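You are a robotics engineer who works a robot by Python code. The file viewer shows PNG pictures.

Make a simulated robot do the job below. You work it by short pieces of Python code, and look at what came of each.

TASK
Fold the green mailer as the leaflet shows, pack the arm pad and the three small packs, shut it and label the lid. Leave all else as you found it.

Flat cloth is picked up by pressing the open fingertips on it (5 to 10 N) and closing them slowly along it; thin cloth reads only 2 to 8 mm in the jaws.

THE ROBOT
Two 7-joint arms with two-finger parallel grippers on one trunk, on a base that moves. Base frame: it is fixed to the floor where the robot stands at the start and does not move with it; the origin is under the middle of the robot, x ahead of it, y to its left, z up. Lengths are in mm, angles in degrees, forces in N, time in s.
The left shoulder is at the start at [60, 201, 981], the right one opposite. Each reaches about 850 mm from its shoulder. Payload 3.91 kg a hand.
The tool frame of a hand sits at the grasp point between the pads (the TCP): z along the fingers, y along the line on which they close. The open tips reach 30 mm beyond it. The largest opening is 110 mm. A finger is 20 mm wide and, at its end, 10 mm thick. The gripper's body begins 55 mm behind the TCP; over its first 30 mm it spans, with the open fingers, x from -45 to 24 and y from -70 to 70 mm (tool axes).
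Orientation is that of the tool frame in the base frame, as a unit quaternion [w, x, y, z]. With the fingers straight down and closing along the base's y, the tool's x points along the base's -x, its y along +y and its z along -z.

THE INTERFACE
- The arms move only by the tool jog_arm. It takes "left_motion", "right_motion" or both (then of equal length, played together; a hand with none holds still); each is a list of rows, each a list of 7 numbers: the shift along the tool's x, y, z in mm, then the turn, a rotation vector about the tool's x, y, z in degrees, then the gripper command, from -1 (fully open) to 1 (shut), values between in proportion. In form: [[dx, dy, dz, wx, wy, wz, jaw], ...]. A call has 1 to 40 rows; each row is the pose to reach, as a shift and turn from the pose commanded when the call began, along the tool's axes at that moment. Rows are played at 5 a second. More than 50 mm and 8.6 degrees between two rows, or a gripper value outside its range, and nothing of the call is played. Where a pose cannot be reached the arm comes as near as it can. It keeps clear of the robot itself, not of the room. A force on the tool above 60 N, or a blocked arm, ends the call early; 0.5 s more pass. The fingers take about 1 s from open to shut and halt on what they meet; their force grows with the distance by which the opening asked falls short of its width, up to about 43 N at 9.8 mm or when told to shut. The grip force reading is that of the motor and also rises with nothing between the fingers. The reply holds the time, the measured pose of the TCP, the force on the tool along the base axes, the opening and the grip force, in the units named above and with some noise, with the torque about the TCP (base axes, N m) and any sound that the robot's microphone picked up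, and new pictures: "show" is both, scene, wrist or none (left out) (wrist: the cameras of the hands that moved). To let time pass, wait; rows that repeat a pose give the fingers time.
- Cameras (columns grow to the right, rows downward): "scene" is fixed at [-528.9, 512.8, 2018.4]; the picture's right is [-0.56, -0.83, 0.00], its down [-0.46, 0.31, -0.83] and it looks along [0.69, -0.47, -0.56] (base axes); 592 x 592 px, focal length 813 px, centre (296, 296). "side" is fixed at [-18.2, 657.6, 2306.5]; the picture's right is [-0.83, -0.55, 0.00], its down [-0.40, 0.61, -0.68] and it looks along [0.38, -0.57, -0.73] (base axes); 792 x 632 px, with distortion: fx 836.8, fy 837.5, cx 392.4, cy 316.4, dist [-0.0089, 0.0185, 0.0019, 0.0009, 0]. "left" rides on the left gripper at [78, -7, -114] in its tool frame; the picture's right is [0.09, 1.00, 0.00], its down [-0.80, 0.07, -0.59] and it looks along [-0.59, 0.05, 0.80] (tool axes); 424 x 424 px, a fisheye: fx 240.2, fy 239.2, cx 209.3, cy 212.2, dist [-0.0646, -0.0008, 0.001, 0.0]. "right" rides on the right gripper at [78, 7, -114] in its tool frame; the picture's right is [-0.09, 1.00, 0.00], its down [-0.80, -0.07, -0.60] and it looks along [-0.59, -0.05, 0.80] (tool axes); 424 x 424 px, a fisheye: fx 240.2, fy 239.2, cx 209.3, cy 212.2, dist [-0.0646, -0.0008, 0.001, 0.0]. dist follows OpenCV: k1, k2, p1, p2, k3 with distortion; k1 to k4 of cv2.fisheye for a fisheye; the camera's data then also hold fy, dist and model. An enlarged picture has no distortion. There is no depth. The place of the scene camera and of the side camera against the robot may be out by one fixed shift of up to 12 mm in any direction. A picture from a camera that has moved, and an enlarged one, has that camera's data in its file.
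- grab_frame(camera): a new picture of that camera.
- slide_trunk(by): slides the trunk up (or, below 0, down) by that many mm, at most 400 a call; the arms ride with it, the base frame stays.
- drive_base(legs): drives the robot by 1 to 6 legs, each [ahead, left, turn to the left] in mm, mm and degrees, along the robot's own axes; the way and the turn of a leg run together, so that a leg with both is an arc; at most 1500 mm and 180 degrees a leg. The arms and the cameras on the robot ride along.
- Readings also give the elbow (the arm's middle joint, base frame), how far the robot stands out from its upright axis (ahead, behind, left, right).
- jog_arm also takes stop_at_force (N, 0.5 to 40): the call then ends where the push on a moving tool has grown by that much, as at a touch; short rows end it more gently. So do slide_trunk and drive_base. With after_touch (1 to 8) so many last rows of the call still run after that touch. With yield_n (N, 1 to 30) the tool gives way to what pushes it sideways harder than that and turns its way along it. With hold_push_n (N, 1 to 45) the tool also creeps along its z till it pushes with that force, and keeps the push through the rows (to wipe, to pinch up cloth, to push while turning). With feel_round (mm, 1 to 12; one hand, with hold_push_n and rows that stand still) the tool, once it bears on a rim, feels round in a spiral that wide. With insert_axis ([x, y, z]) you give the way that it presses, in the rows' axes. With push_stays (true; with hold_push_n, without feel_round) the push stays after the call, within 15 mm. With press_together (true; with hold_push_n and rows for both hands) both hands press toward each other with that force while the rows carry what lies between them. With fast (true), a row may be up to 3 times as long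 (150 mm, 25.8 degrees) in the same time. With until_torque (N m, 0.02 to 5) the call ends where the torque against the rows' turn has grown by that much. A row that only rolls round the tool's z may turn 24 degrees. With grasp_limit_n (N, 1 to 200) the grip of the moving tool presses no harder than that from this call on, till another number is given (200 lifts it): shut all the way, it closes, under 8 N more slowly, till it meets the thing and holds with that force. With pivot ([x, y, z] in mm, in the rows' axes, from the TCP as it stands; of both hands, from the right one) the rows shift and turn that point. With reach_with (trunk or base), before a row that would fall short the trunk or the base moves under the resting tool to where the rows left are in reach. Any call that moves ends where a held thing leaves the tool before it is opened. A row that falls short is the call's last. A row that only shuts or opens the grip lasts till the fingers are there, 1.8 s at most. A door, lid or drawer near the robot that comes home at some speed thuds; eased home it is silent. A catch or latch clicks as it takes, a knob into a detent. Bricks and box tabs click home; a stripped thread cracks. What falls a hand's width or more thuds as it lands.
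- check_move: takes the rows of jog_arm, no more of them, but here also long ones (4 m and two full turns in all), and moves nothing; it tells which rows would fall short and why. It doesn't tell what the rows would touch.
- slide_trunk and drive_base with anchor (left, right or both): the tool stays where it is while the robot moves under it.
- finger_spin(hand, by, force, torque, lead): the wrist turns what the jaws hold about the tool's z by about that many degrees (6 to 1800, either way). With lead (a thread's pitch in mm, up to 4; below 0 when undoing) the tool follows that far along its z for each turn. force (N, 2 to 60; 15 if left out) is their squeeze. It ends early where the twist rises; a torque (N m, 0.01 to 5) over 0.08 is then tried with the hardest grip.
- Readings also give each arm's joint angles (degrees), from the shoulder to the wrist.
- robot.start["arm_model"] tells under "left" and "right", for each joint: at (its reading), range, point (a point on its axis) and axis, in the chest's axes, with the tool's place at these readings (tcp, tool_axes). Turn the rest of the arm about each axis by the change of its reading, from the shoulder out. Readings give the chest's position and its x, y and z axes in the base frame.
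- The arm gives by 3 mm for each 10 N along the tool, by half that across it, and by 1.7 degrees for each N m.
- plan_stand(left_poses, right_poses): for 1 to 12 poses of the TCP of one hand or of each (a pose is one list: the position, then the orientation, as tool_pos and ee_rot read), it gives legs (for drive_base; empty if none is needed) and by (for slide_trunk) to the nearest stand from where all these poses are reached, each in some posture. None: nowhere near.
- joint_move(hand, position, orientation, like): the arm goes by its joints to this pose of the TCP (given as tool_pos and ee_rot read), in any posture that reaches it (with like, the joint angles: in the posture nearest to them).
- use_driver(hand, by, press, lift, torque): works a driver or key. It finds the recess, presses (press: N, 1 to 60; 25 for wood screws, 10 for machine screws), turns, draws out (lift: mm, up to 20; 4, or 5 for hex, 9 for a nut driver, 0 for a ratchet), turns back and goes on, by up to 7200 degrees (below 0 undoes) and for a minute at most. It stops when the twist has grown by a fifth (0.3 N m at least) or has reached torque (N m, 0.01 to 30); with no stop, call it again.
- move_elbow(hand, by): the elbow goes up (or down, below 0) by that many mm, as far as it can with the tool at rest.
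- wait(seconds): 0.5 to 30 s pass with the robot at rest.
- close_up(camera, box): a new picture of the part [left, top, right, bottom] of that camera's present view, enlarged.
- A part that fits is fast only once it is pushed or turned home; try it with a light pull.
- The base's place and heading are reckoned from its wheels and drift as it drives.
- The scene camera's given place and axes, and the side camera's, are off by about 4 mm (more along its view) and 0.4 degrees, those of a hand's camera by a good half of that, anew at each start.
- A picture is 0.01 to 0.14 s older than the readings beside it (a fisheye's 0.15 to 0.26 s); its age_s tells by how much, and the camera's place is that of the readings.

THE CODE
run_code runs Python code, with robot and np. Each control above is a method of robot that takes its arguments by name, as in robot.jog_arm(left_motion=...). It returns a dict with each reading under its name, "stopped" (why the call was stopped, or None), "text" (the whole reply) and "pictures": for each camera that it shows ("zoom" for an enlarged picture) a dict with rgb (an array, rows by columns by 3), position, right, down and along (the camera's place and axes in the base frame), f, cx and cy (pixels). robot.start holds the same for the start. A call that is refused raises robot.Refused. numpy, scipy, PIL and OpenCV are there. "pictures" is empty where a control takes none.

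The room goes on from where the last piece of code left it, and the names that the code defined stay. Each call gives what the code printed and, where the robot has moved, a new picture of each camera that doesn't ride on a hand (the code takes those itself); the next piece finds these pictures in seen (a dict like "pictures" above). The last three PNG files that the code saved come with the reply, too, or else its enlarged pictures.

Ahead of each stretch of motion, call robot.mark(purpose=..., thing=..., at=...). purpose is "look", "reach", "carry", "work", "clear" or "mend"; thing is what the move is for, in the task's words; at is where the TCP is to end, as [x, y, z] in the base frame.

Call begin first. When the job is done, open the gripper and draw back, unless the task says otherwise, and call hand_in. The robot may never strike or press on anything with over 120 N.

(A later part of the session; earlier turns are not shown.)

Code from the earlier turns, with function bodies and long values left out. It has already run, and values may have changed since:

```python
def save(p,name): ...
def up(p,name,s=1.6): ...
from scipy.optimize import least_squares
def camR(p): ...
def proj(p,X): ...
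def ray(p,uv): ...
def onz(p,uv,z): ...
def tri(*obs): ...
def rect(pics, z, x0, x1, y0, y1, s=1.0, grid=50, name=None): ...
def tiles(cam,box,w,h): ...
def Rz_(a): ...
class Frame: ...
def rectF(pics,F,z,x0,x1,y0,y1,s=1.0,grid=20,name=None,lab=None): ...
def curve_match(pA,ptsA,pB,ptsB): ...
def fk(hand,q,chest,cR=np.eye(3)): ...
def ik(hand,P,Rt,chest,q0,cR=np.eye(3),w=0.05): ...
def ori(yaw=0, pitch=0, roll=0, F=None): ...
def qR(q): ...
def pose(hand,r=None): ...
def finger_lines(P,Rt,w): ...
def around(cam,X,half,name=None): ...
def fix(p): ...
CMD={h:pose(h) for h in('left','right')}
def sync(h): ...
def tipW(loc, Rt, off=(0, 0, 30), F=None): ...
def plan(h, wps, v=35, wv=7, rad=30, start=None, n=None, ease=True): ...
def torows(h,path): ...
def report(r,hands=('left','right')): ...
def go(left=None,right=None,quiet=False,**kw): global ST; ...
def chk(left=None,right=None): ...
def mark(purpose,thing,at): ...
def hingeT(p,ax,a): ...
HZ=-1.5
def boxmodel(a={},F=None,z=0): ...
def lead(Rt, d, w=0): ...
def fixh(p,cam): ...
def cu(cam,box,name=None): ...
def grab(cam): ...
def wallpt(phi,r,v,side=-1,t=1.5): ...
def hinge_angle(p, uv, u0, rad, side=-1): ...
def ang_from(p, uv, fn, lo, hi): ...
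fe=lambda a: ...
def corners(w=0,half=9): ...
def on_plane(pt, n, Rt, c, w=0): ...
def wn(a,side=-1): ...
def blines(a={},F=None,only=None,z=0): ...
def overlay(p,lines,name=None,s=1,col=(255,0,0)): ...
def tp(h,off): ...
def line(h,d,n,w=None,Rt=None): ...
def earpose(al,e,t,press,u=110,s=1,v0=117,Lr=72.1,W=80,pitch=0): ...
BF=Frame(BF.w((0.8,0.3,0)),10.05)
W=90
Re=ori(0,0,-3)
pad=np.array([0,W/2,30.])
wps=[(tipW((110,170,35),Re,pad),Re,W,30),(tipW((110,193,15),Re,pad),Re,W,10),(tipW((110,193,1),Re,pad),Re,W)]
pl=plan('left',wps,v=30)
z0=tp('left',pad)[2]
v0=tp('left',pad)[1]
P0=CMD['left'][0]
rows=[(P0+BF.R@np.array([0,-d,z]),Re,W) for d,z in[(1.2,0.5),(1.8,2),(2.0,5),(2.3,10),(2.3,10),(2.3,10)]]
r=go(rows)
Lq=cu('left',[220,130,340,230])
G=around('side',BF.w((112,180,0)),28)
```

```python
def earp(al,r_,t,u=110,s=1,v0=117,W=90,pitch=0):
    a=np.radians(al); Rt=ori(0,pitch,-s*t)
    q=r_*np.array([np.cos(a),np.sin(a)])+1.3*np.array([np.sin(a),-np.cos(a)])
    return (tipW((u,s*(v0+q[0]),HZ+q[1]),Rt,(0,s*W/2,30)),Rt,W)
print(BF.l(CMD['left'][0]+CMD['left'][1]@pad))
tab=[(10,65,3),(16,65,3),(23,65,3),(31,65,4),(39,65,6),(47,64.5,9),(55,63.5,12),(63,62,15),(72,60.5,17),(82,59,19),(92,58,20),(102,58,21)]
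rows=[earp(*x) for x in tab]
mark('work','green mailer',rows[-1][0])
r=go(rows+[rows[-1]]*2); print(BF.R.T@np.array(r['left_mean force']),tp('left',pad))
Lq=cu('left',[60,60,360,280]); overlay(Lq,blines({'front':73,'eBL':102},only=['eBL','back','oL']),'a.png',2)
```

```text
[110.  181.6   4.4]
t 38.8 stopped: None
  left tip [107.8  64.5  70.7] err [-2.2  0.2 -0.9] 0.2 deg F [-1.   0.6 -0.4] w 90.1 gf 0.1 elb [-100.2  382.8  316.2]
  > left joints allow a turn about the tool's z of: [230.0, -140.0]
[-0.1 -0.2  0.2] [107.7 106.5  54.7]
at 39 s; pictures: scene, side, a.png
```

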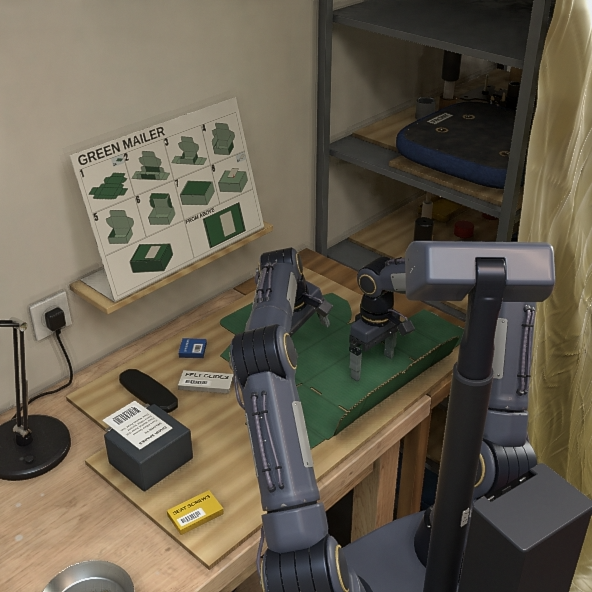

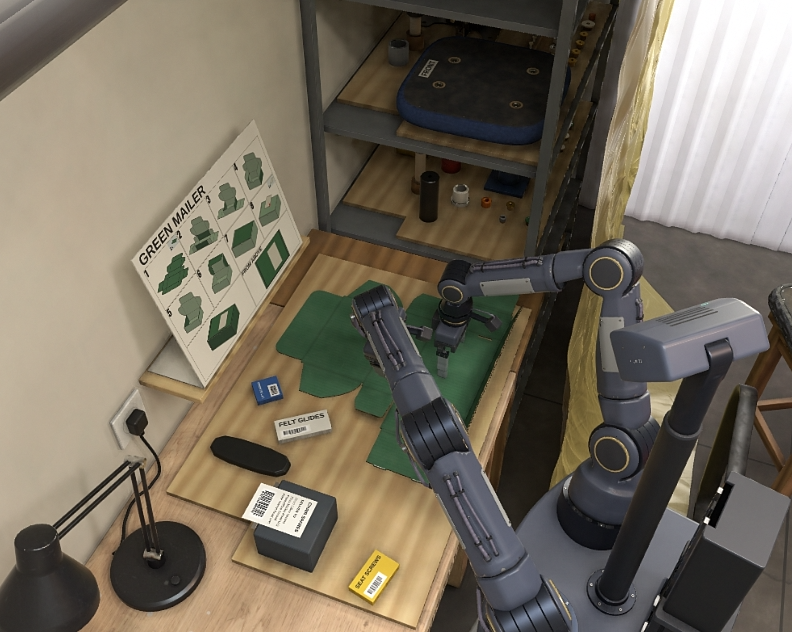

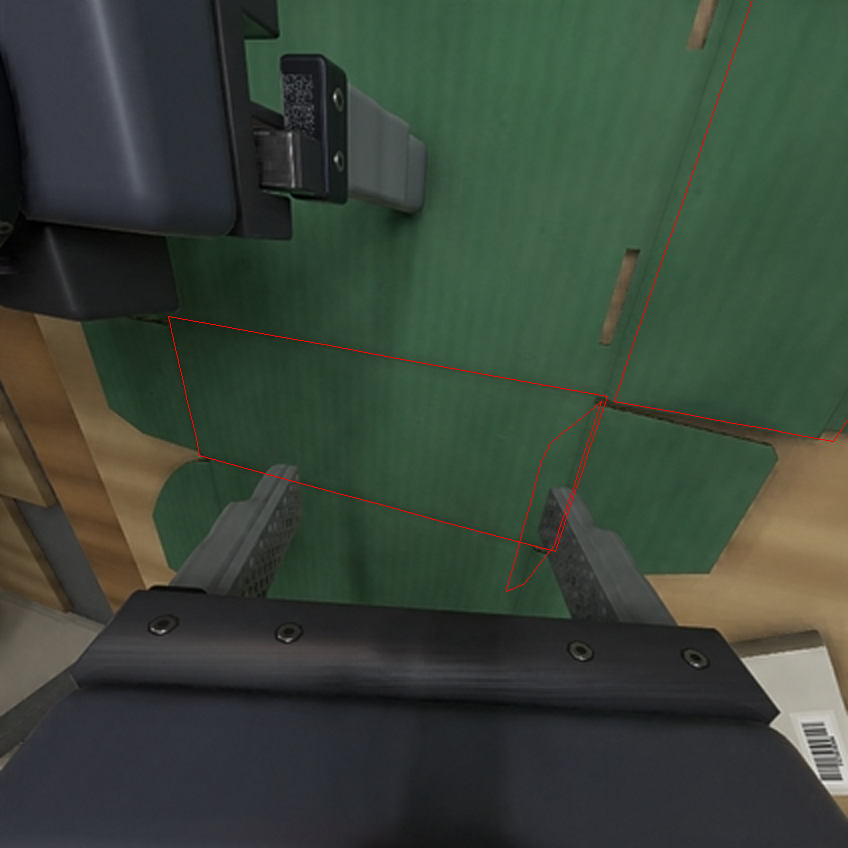

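```python
G=around('side',BF.w((112,170,0)),28); overlay(G,blines({'front':73,'eBL':10}),'a.png',1.3)
Lq=cu('left',[230,150,350,250]); overlay(Lq,blines({'front':73,'eBL':10}),'b.png',2)
```

```text
at 39 s; pictures: a.png, b.png
```

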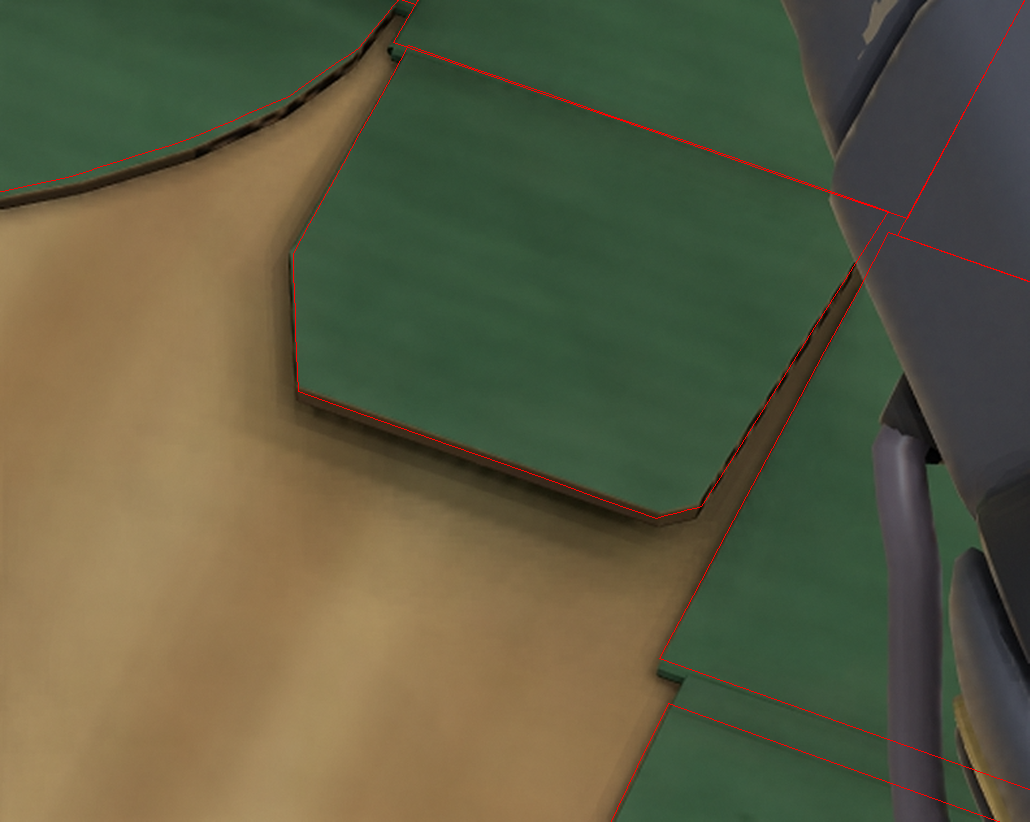

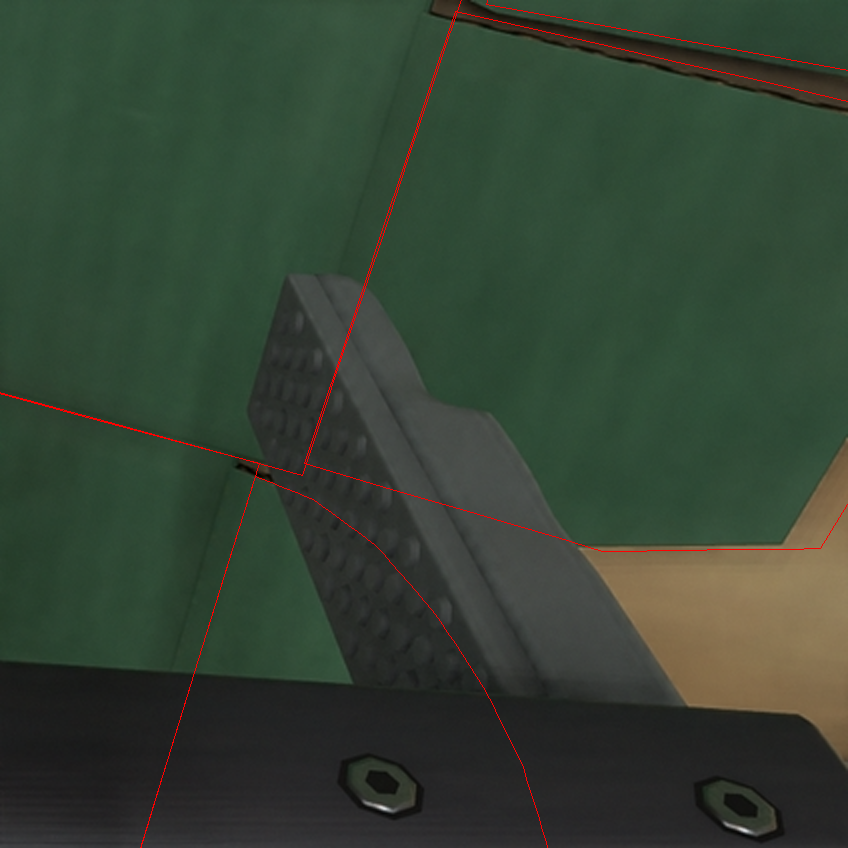

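```python
sync('left'); W=80; Re=ori(0,0,-25); pad=np.array([0,W/2,30.])
wps=[(tipW((110,190,45),Re,pad),Re,W,25),(tipW((110,200,12),Re,pad),Re,W,8),(tipW((110,194,1.0),Re,pad),Re,W,4),earpose(10,9.5,25,1.5)]
pl=plan('left',wps,v=24)
mark('mend','green mailer',pl[-1][0])
r=go(pl+[pl[-1]]); print(tp('left',pad))
Lq=cu('left',[220,130,340,230]); up(Lq,'a.png',2)
```

```text
t 41.0 stopped: None
  left tip [110.6 148.7  18.5] err [0.6 2.3 0.8] 0.4 deg F [1.1 1.1 0.6] w 80.3 gf 0.1 elb [-96.2 461.1 337.6]
  > left joints allow a turn about the tool's z of: [240.0, -170.0]
[110.8 184.8   1.4]
at 41 s; pictures: scene, side, a.png
```

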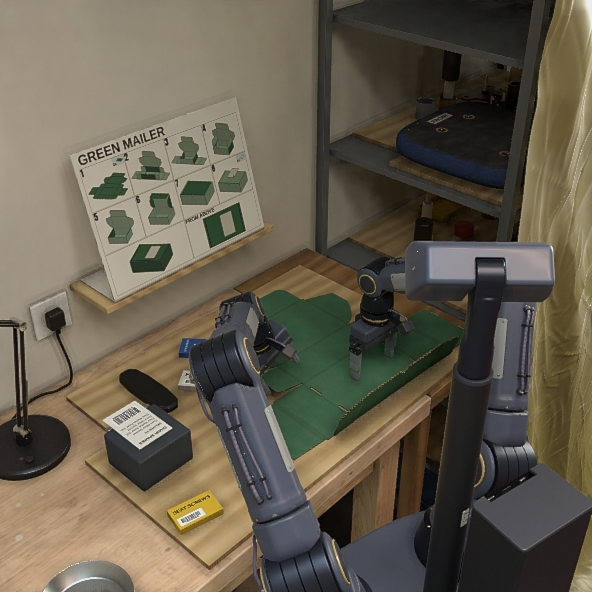

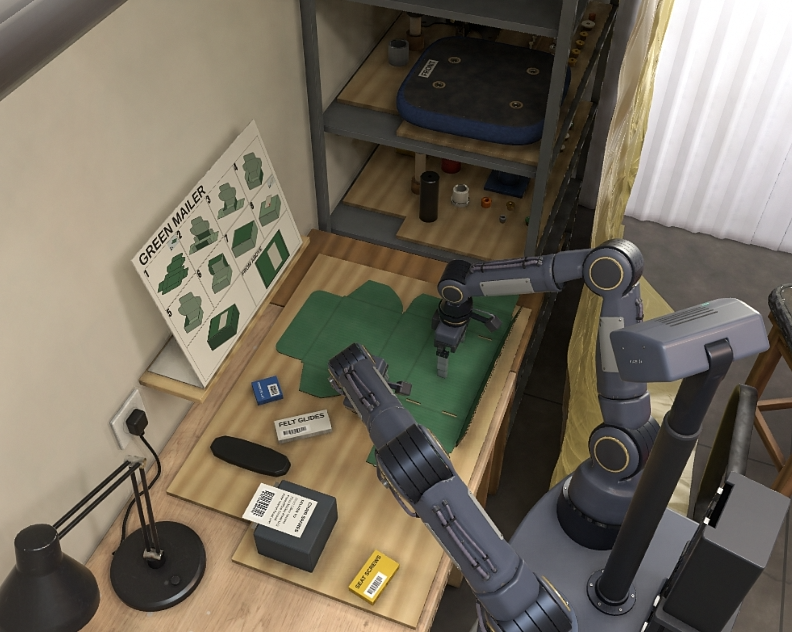

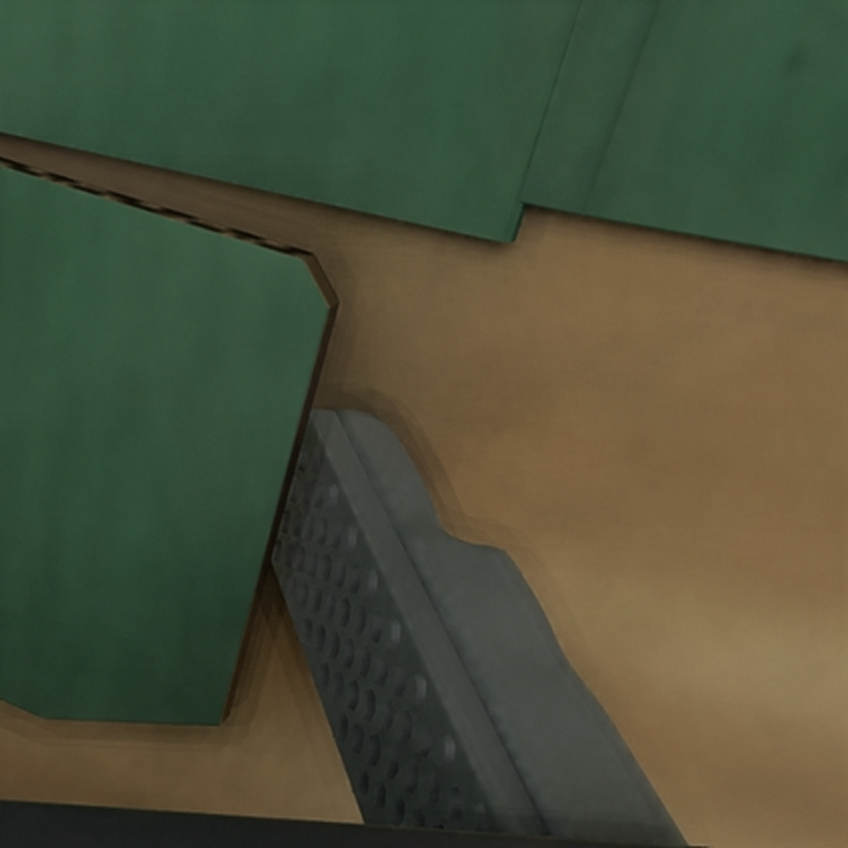

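```python
tab=[(16,10,25,2),(25,11,25,2),(36,11.5,25,2),(48,12,25,1.5),(60,13,25,1),(72,14,25,0),(85,14,25,0),(98,14,25,0),(111,14,25,0),(124,14,26,0),(136,14,27,0)]
rows=[earpose(*x) for x in tab]
rows2=[earpose(a,14,28,0) for a in(140,144,148,152,156,160,164,168)]
r=chk(rows+rows2)
if 'every row' in r['text']:
    mark('work','green mailer',rows2[-1][0])
    r=go(rows); print(tp('left',pad))
    if abs(np.linalg.norm(r['left_force']))>0.6:
        r=go(rows2,stop_at_force=5); print(tp('left',pad))
    q=tp('left',pad); print('angle',np.degrees(np.arctan2(q[2]-HZ,q[1]-117))+1.4)
    Lq=cu('left',[60,60,360,280]); overlay(Lq,blines({'front':73,'eBL':150},only=['eBL','back','oL']),'a.png',2)
```

```text
19 rows: every row is in reach
t 43.6 stopped: None
  left tip [110.   42.3  60.2] err [0.1 1.7 2.1] 0.3 deg F [-0.7 -0.1  0. ] w 80.2 gf 0.6 elb [-91.8 386.4 306.6]
  > left joints allow a turn about the tool's z of: [230.0, -140.0]
[110.2  77.9  42. ]
t 45.6 stopped: None
  left tip [110.7  27.3  33.9] err [0.6 2.2 3.1] 0.3 deg F [-0.7 -0.6  1.5] w 80.2 gf 0.0 elb [-87.4 375.9 293.9]
  > left joints allow a turn about the tool's z of: [230.0, -140.0]
[110.8  62.6  15.1]
angle 164.44709303978
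at 46 s; pictures: scene, side, a.png
```

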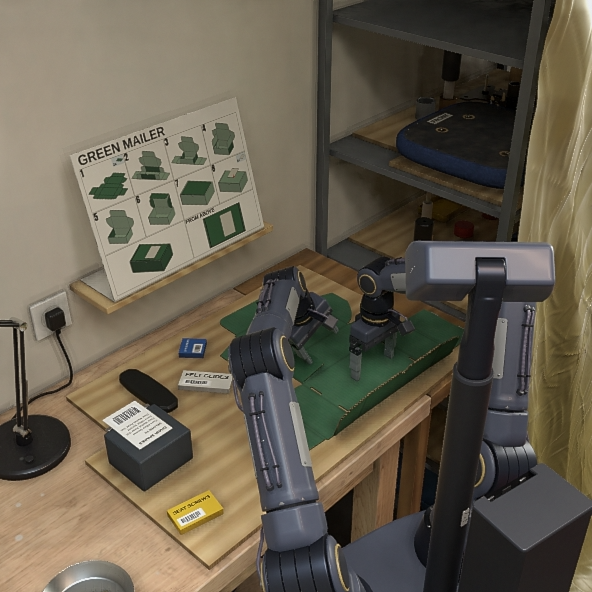

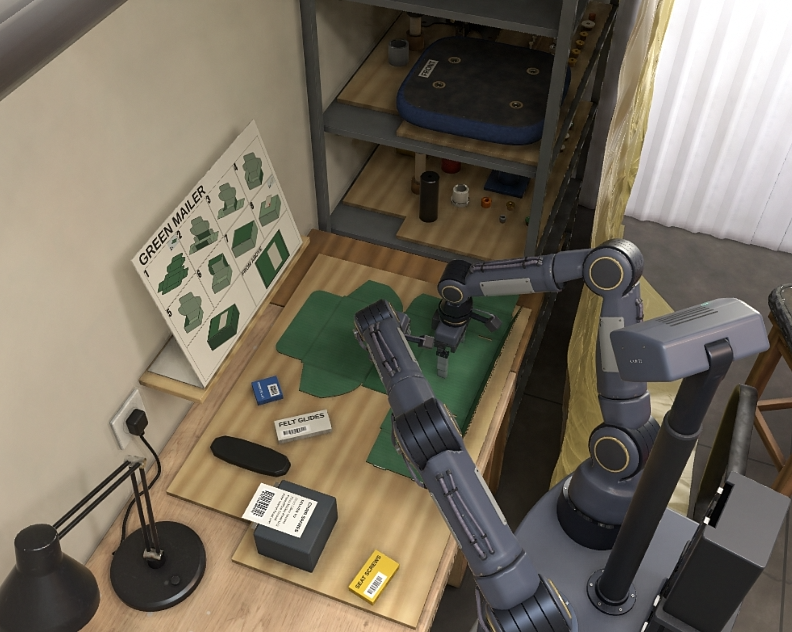

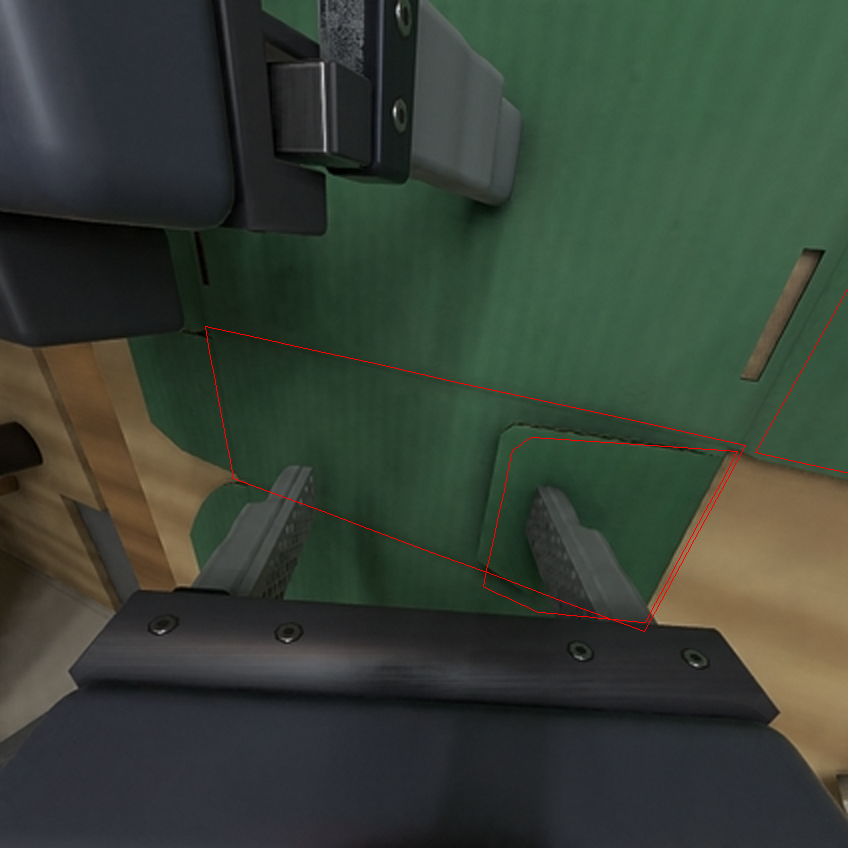

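```python
r=robot.wait(seconds=1.0); ST=r; f1=BF.R.T@np.array(r['left_mean force']); print('force before',np.round(f1,2).tolist())
P0=CMD['left'][0]; Rc=CMD['left'][1]
r=go([(P0+BF.R@np.array([0,-0.05*d,-d]),Rc,W) for d in(3,6,8,10,12,14,16)],stop_at_force=4); print(tp('left',pad))
rows=[earpose(a,14,t,0) for a,t in[(165,28),(150,27),(132,25),(114,22),(98,19),(85,17),(74,16),(66,16)]]
mark('reach','green mailer',rows[-1][0])
r=go(rows+[rows[-1]]*2); print(tp('left',pad),np.round(BF.R.T@np.array(r['left_mean force']),2).tolist())
Lq=cu('left',[150,100,360,280]); overlay(Lq,blines({'front':73,'eBL':85},only=['eBL','back','oL']),'a.png',2)
G=around('side',BF.w((112,130,30)),35); overlay(G,blines({'front':73,'eBL':85},only=['eBL','back','oL']),'b.png',1.3)
```

```text
force before [0.06, 0.15, 0.71]
t 47.9 stopped: stopped in row 4 (left hand): the force on the tool changed by as much as was asked; the commanded pose now lies on the row's line, as far along as the tool got
  left tip [109.6  25.1  28.7] err [0. 0. 0.] 0.0 deg F [-0.7  0.4  1.4] w 80.2 gf 0.0 elb [-85.1 373.8 295.6]
  > left joints allow a turn about the tool's z of: [230.0, -150.0]
  > stopped in row 4 (left hand): the force on the tool changed by as much as was asked; the commanded pose now lies on the row's line, as far along as the tool got
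[109.7  60.4   9.9]
t 49.9 stopped: None
  left tip [110.6 106.1  62.6] err [0.7 0.7 1.2] 0.1 deg F [ 0.2 -0.2  0.7] w 80.2 gf 0.1 elb [-101.7  397.7  324.9]
  > left joints allow a turn about the tool's z of: [230.0, -140.0]
[110.6 144.5  51.5] [0.19, 0.29, -0.06]
at 50 s; pictures: scene, side, a.png, b.png
```

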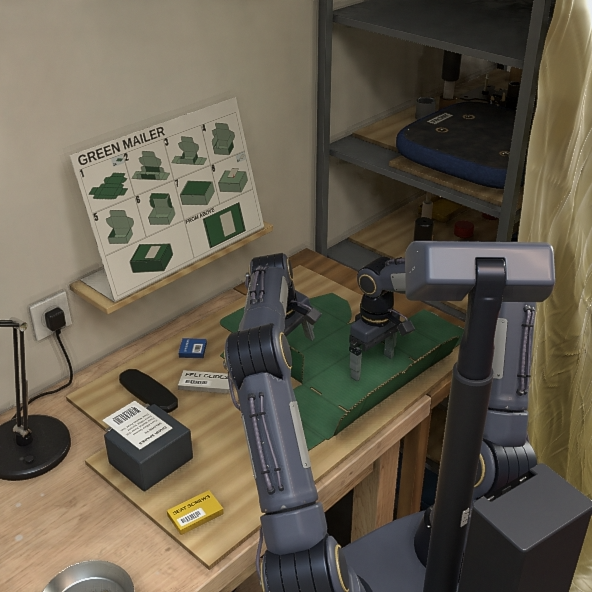

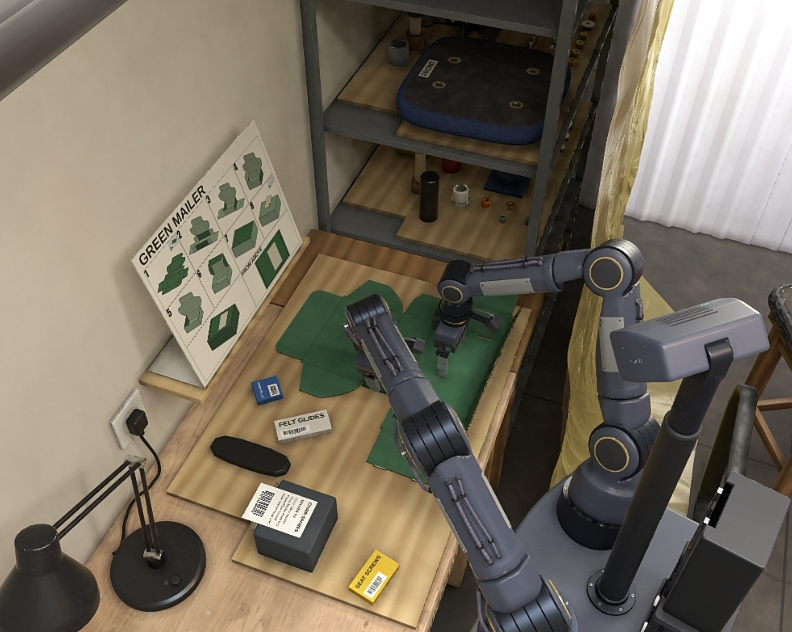

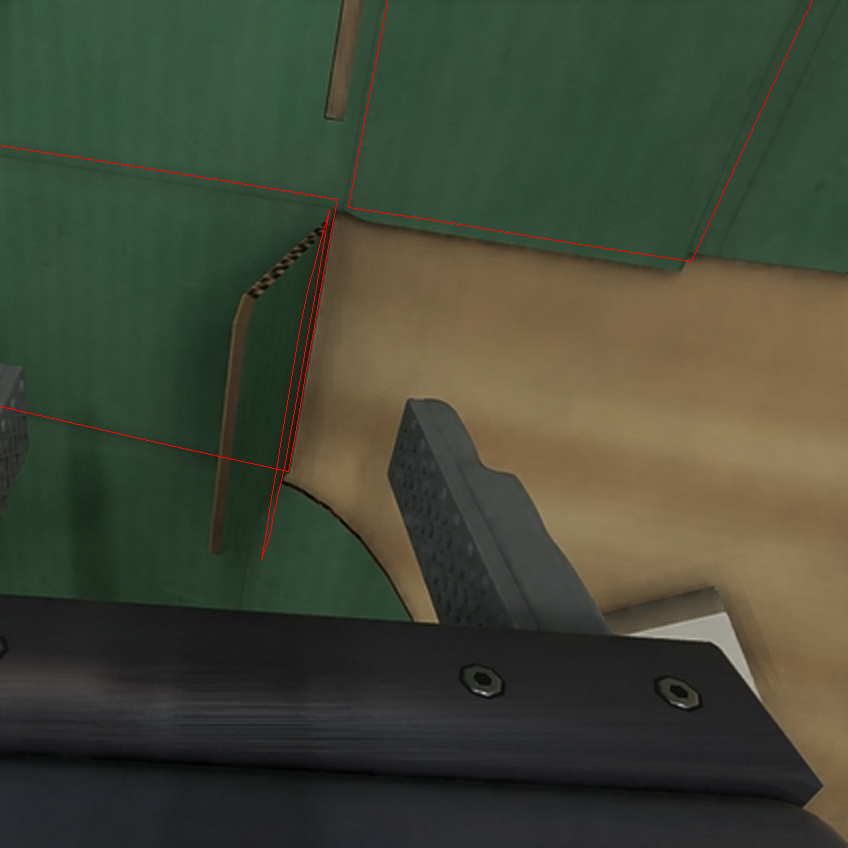

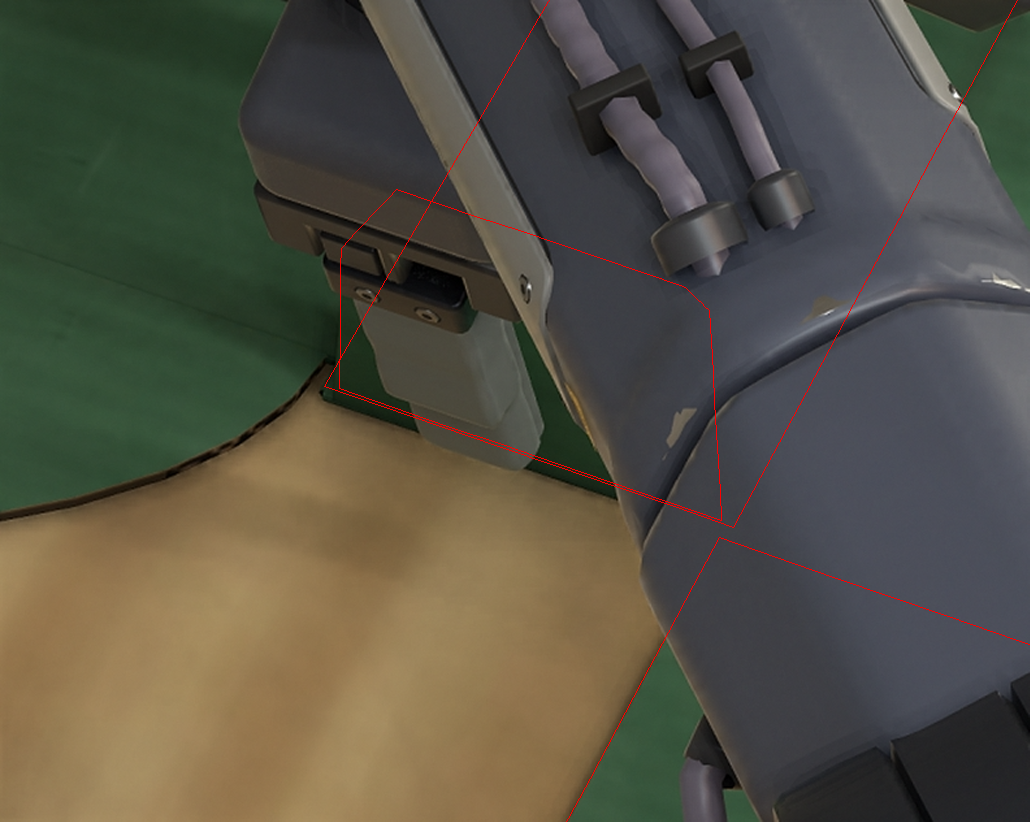

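```python
def earframe(phi,al,s=1,side=1):
    p,a=np.radians(phi),np.radians(al)
    rho=np.array([side*np.cos(p),0,np.sin(p)]); m=np.array([-side*np.sin(p),0,np.cos(p)]); vv=np.array([0,s,0.])
    return np.array([side*76.3,s*117,HZ]),rho,np.cos(a)*vv+np.sin(a)*m,np.sin(a)*vv-np.cos(a)*m
def pinchpose(phi,gam,w,al=81,a=47,b=55,d=13):
    o,rho,e,nu=earframe(phi,al); g=np.radians(gam)
    z=-(np.cos(g)*e+np.sin(g)*rho); Rt=BF.R@np.stack([np.cross(nu,z),nu,z],1)
    return (tipW(o+a*rho+b*e,Rt,(0,0,30-d)),Rt,w)
sync('left')
p0=pinchpose(0,14,0)
pl=plan('left',[(p0[0],p0[1],40)],v=12,wv=5)+[p0]
raise_=[pinchpose(f,14+(f/94)*51,0) for f in [3,9,17,26,35,44,53,62,70,78,85,90,93]]
r=chk(pl+raise_)
if 'every row' in r['text']:
    mark('reach','green mailer',p0[0])
    r=go(pl,grasp_limit_n=8)
    Lq=cu('left',[130,110,310,260]); up(Lq,'a.png',2)
```

```text
19 rows: every row is in reach
t 55.7 stopped: None
  left tip [121.  123.5  38.6] err [ 0.7 -0.1 -1.7] 0.3 deg F [ 1.1 -3.5  0.4] w 2.3 gf 22.5 elb [-61.8 360.  254.1]
  > left joints allow a turn about the tool's z of: [220.0, -140.0]
at 56 s; pictures: scene, side, a.png
```

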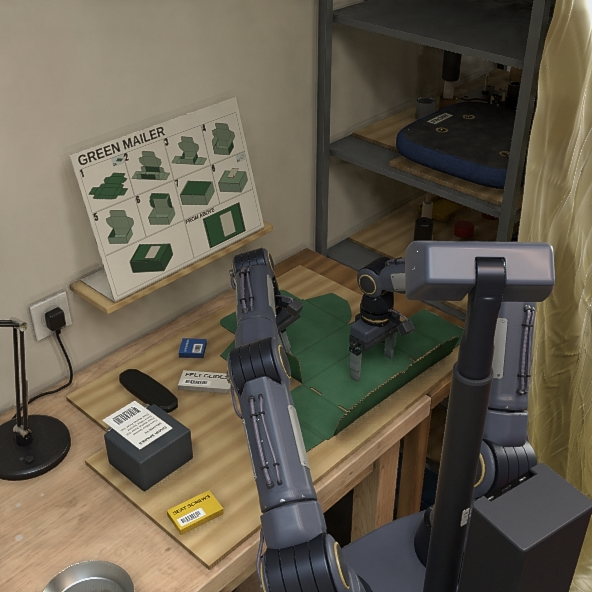

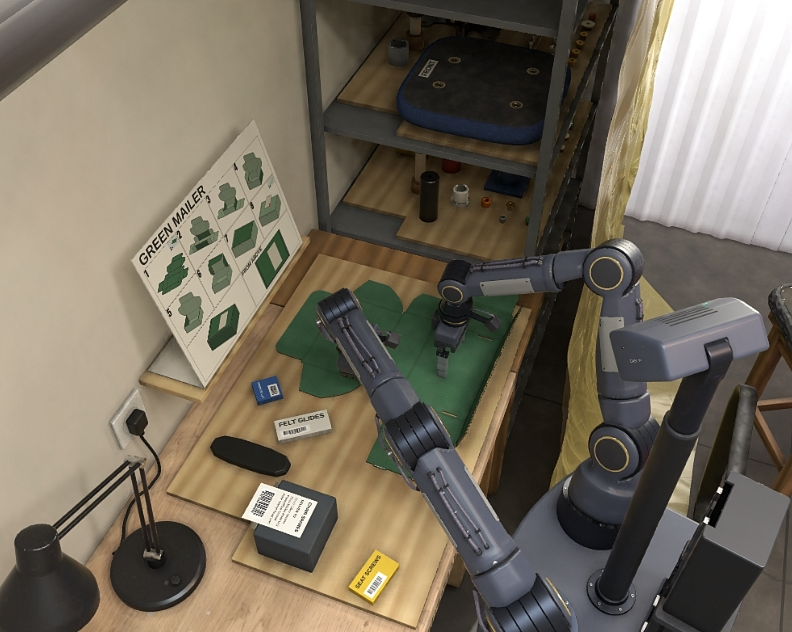

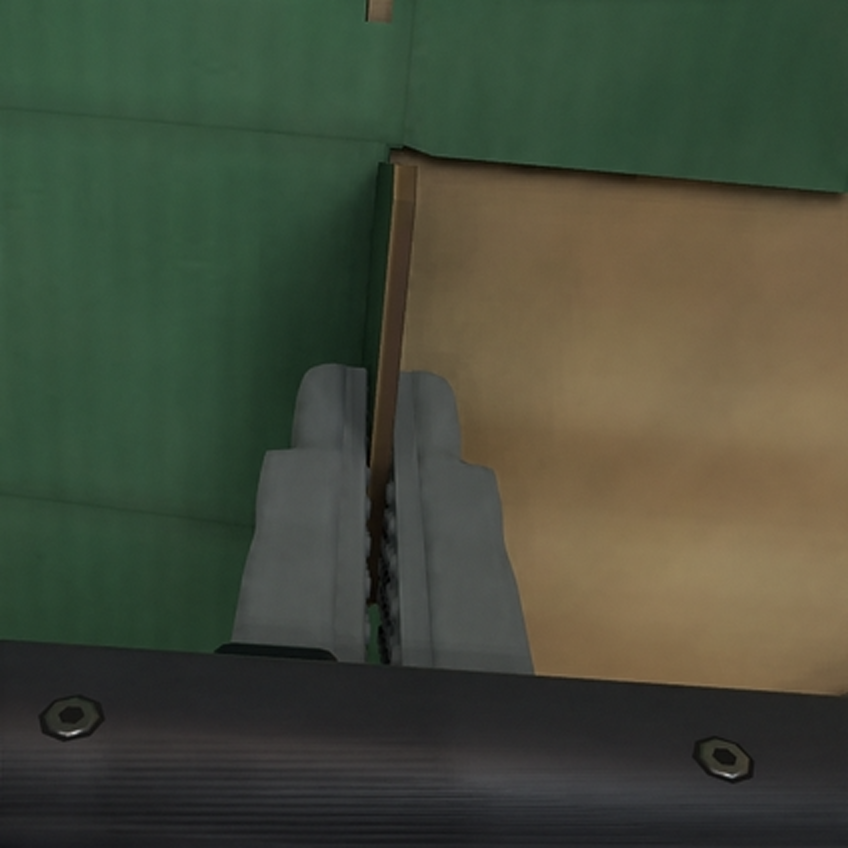

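```python
dv=BF.R@np.array([0,-1.2,0])
raise_=[(P+dv,Rt,w) for P,Rt,w in raise_]
mark('work','green mailer',raise_[-1][0])
r=go(raise_+[raise_[-1]]*2); print(np.round(BF.R.T@np.array(r['left_mean force']),2).tolist(), r['left_torque']); report(r,('right',))
Lq=grab('left'); overlay(Lq,blines({'front':73,'eBL':81,'back':90},only=['eBL','back','oL','eBR']),'a.png',2)
G=around('side',BF.w((76,0,100)),110); overlay(G,blines({'front':73,'eBL':81,'back':90}),'b.png',1.3)
```

```text
t 58.8 stopped: None
  left tip [ 27.3 123.6  32.5] err [1.3 0.2 1.2] 0.7 deg F [2.8 1.1 3.6] w 3.5 gf 8.1 elb [-222.6  377.8  384.9]
  > left joints allow a turn about the tool's z of: [260.0, -170.0]
[3.06, 1.11, 3.24] [-0.14, -0.17, 0.09]
t 58.8 stopped: None
  right tip [  9.6 -29.3  -1. ] err [-0.5  1.1  0.6] 0.7 deg F [-2.9  0.4 27.2] w 99.6 gf 0.1 elb [-276.2  -44.2  364.1]
  > left joints allow a turn about the tool's z of: [260.0, -170.0]
at 59 s; pictures: scene, side, a.png, b.png
```

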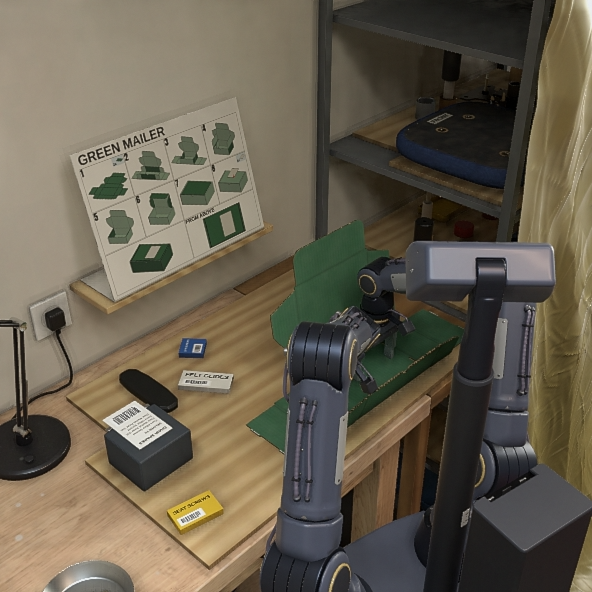

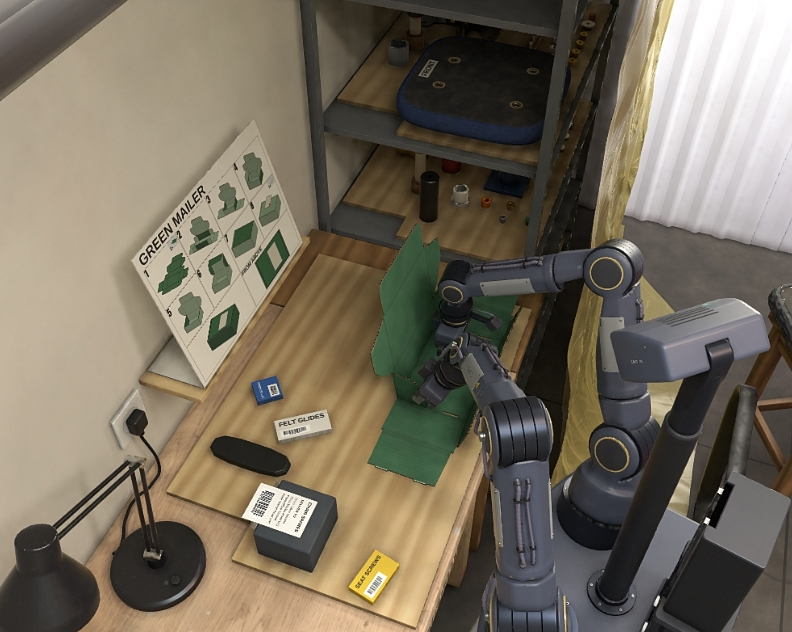

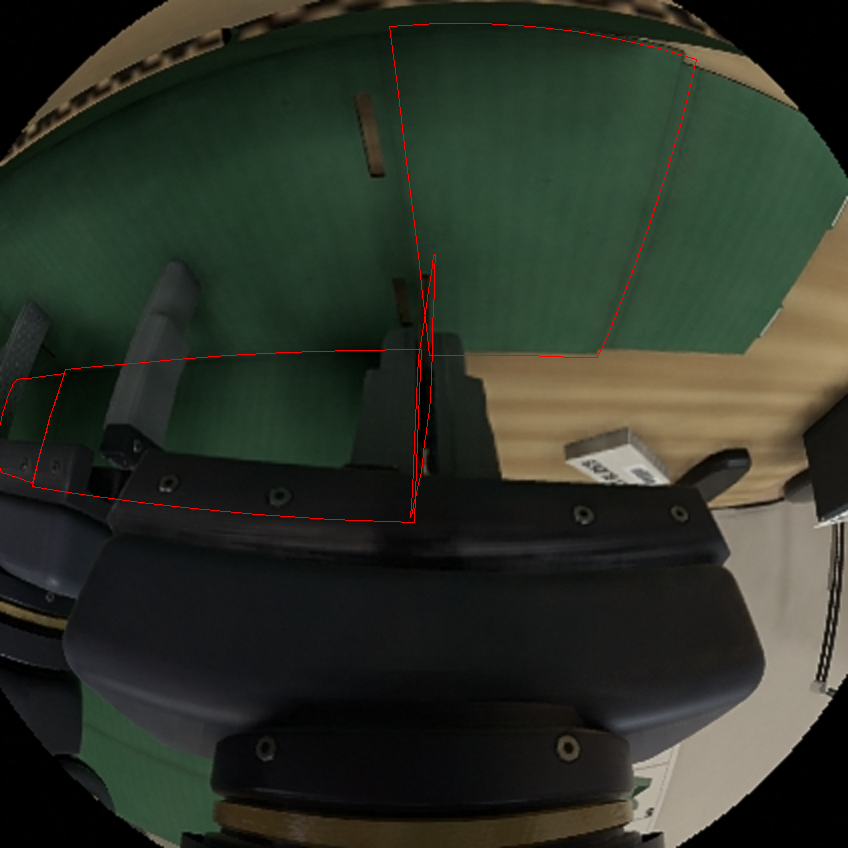

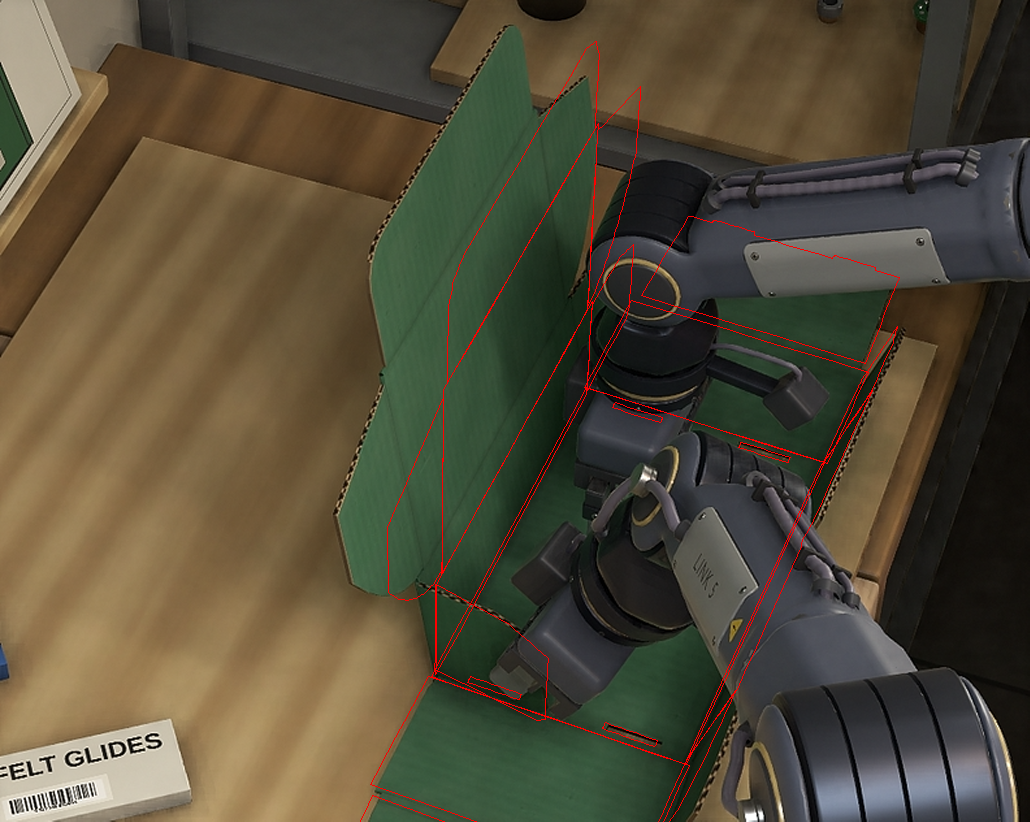

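```python
sync('right'); sync('left')
SL=42
fr=[0.0,0.08,0.28,0.55,0.8,0.95,1.0]
pr=[(CMD['right'][0]+BF.R@np.array([0,SL*f,5.0]),CMD['right'][1],100) for f in fr]
pl=[(CMD['left'][0]+BF.R@np.array([0,SL*f,0]),CMD['left'][1],0) for f in fr]
mark('work','green mailer',pl[-1][0])
r=go(pl,pr)
BF=Frame(BF.w((0,SL,0)),BF.a)
r=go(line('left',(-6,0,-9),3)+[(CMD['left'][0]+BF.R@np.array([-6,0,-9]),CMD['left'][1],0)]*2); print(np.round(BF.R.T@np.array(r['left_mean force']),2).tolist())
G=around('side',BF.w((50,60,60)),100); overlay(G,blines({'front':73,'eBL':81,'back':90}),'b.png',1.3)
Rq=grab('right'); overlay(Rq,blines({'front':73,'eBL':81,'back':90}),'a.png',2)
```

```text
t 60.5 stopped: None
  left tip [ 25.8 162.7  32.8] err [-1.3 -2.6  0.4] 0.9 deg F [-0.  -3.5  1.6] w 3.8 gf 9.2 elb [-230.8  407.7  397.1]
  right tip [ 9.8  8.9 -0.5] err [ 0.2 -3.7 -4.5] 0.2 deg F [-0.5 -5.9 19. ] w 99.3 gf 0.0 elb [-269.3  -36.   366.7]
  > left joints allow a turn about the tool's z of: [260.0, -160.0]
  > right joints allow a turn about the tool's z of: [210.0, -200.0]
t 61.6 stopped: None
  left tip [ 20.1 119.9  24.7] err [-1.2 -3.5  1.2] 0.7 deg F [-0.2 -2.2  6.2] w 3.4 gf 7.9 elb [-231.7  364.9  398.1]
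  > left joints allow a turn about the tool's z of: [260.0, -160.0]
[-1.01, -2.47, 6.1]
at 62 s; pictures: scene, side, b.png, a.png
```

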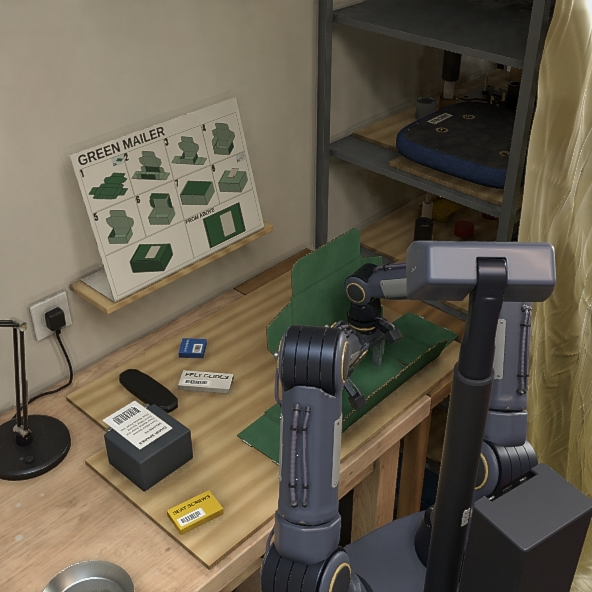

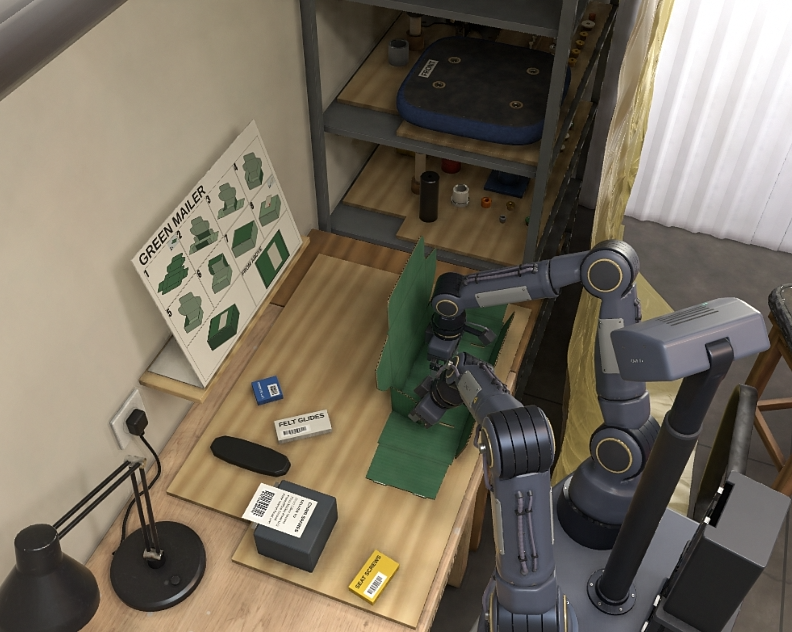

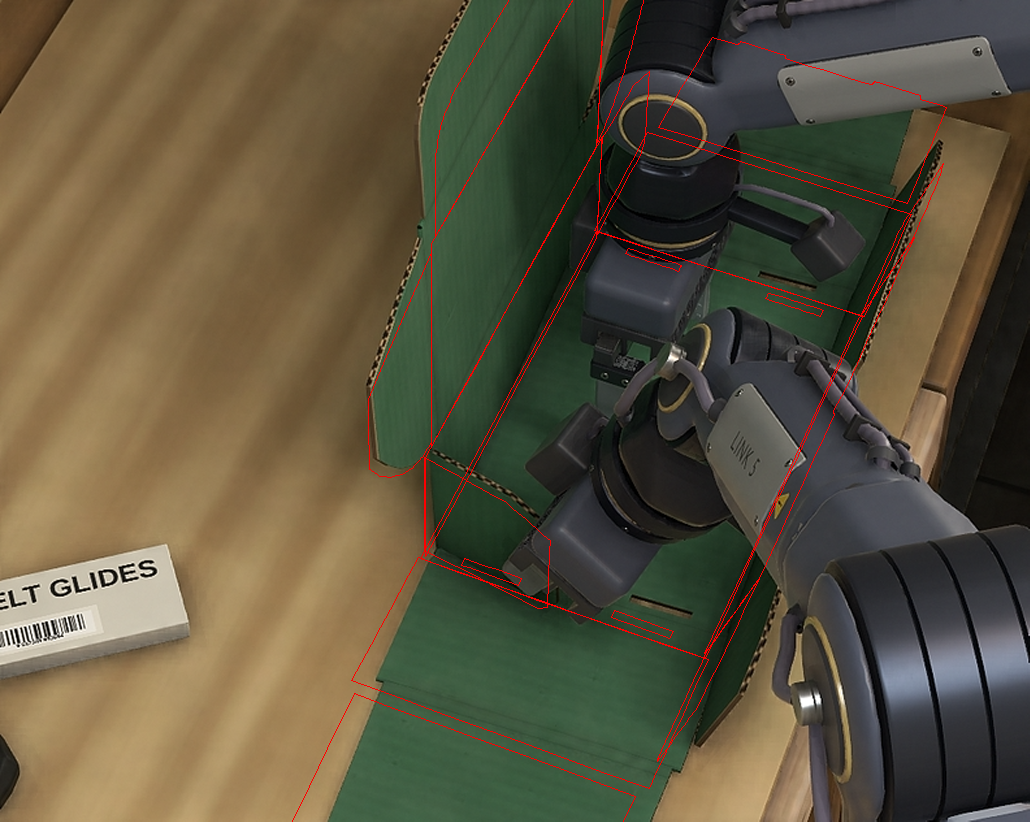

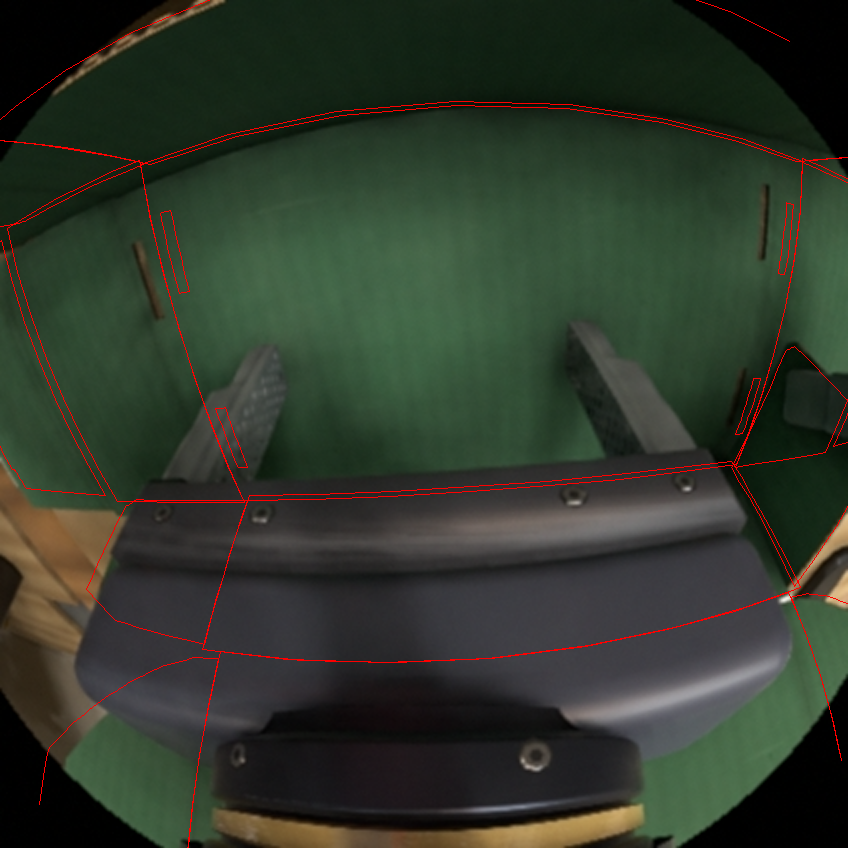

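```python
def fitbox(obs,z=895.5):
    # obs: (picture, pixel, scale, box point)
    def f(x):
        F=Frame([x[0],x[1],z],x[2]); return np.concatenate([(proj(p,F.w(X))-((np.array(uv)+0.5)/s-0.5))/p['f']*np.linalg.norm(F.o-p['position']) for p,uv,s,X in obs])
    s=least_squares(f,[BF.o[0],BF.o[1],BF.a]); print('fit',np.round(s.x,2).tolist(),'res',s.fun,'shift',BF.l([s.x[0],s.x[1],z])); return Frame([s.x[0],s.x[1],z],s.x[2])
BF=fitbox([(G,(377,680),1.3,(77.7,201,0)),(G,(680,770),1.3,(-77.7,201,0)),(G,(691,614),1.3,(-56,113.5,0)),(G,(633,598),1.3,(-25,113.5,0)),(G,(815,290),1.3,(-56,-113.5,0)),(G,(759,275),1.3,(-25,-113.5,0))])
A={'front':73,'eBL':78,'back':90}
overlay(G,blines(A),'b.png',1.3); overlay(Rq,blines(A),'a.png',2)
report(ST)
```

```text
fit [508.11, -350.78, 13.62] res [ 0.1 -1.1  0.7 -0.1  0.2  0.9 -0.7  0.2 -0.3 -0.  -0.   0.1] shift [  2.  -10.9   0. ]
t 61.6 stopped: None
  left tip [ 26.2 129.3  24.7] err [-1.4 -3.4  1.2] 0.7 deg F [-0.3 -2.2  6.2] w 3.4 gf 7.9 elb [-209.9  389.5  398.1]
  right tip [  6.5 -22.7  -0.5] err [-0.1 -3.7 -4.5] 0.2 deg F [-0.7 -6.5 19.3] w 99.3 gf 0.1 elb [-274.9  -50.1  366.7]
  > left joints allow a turn about the tool's z of: [260.0, -160.0]
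at 62 s; pictures: b.png, a.png
```

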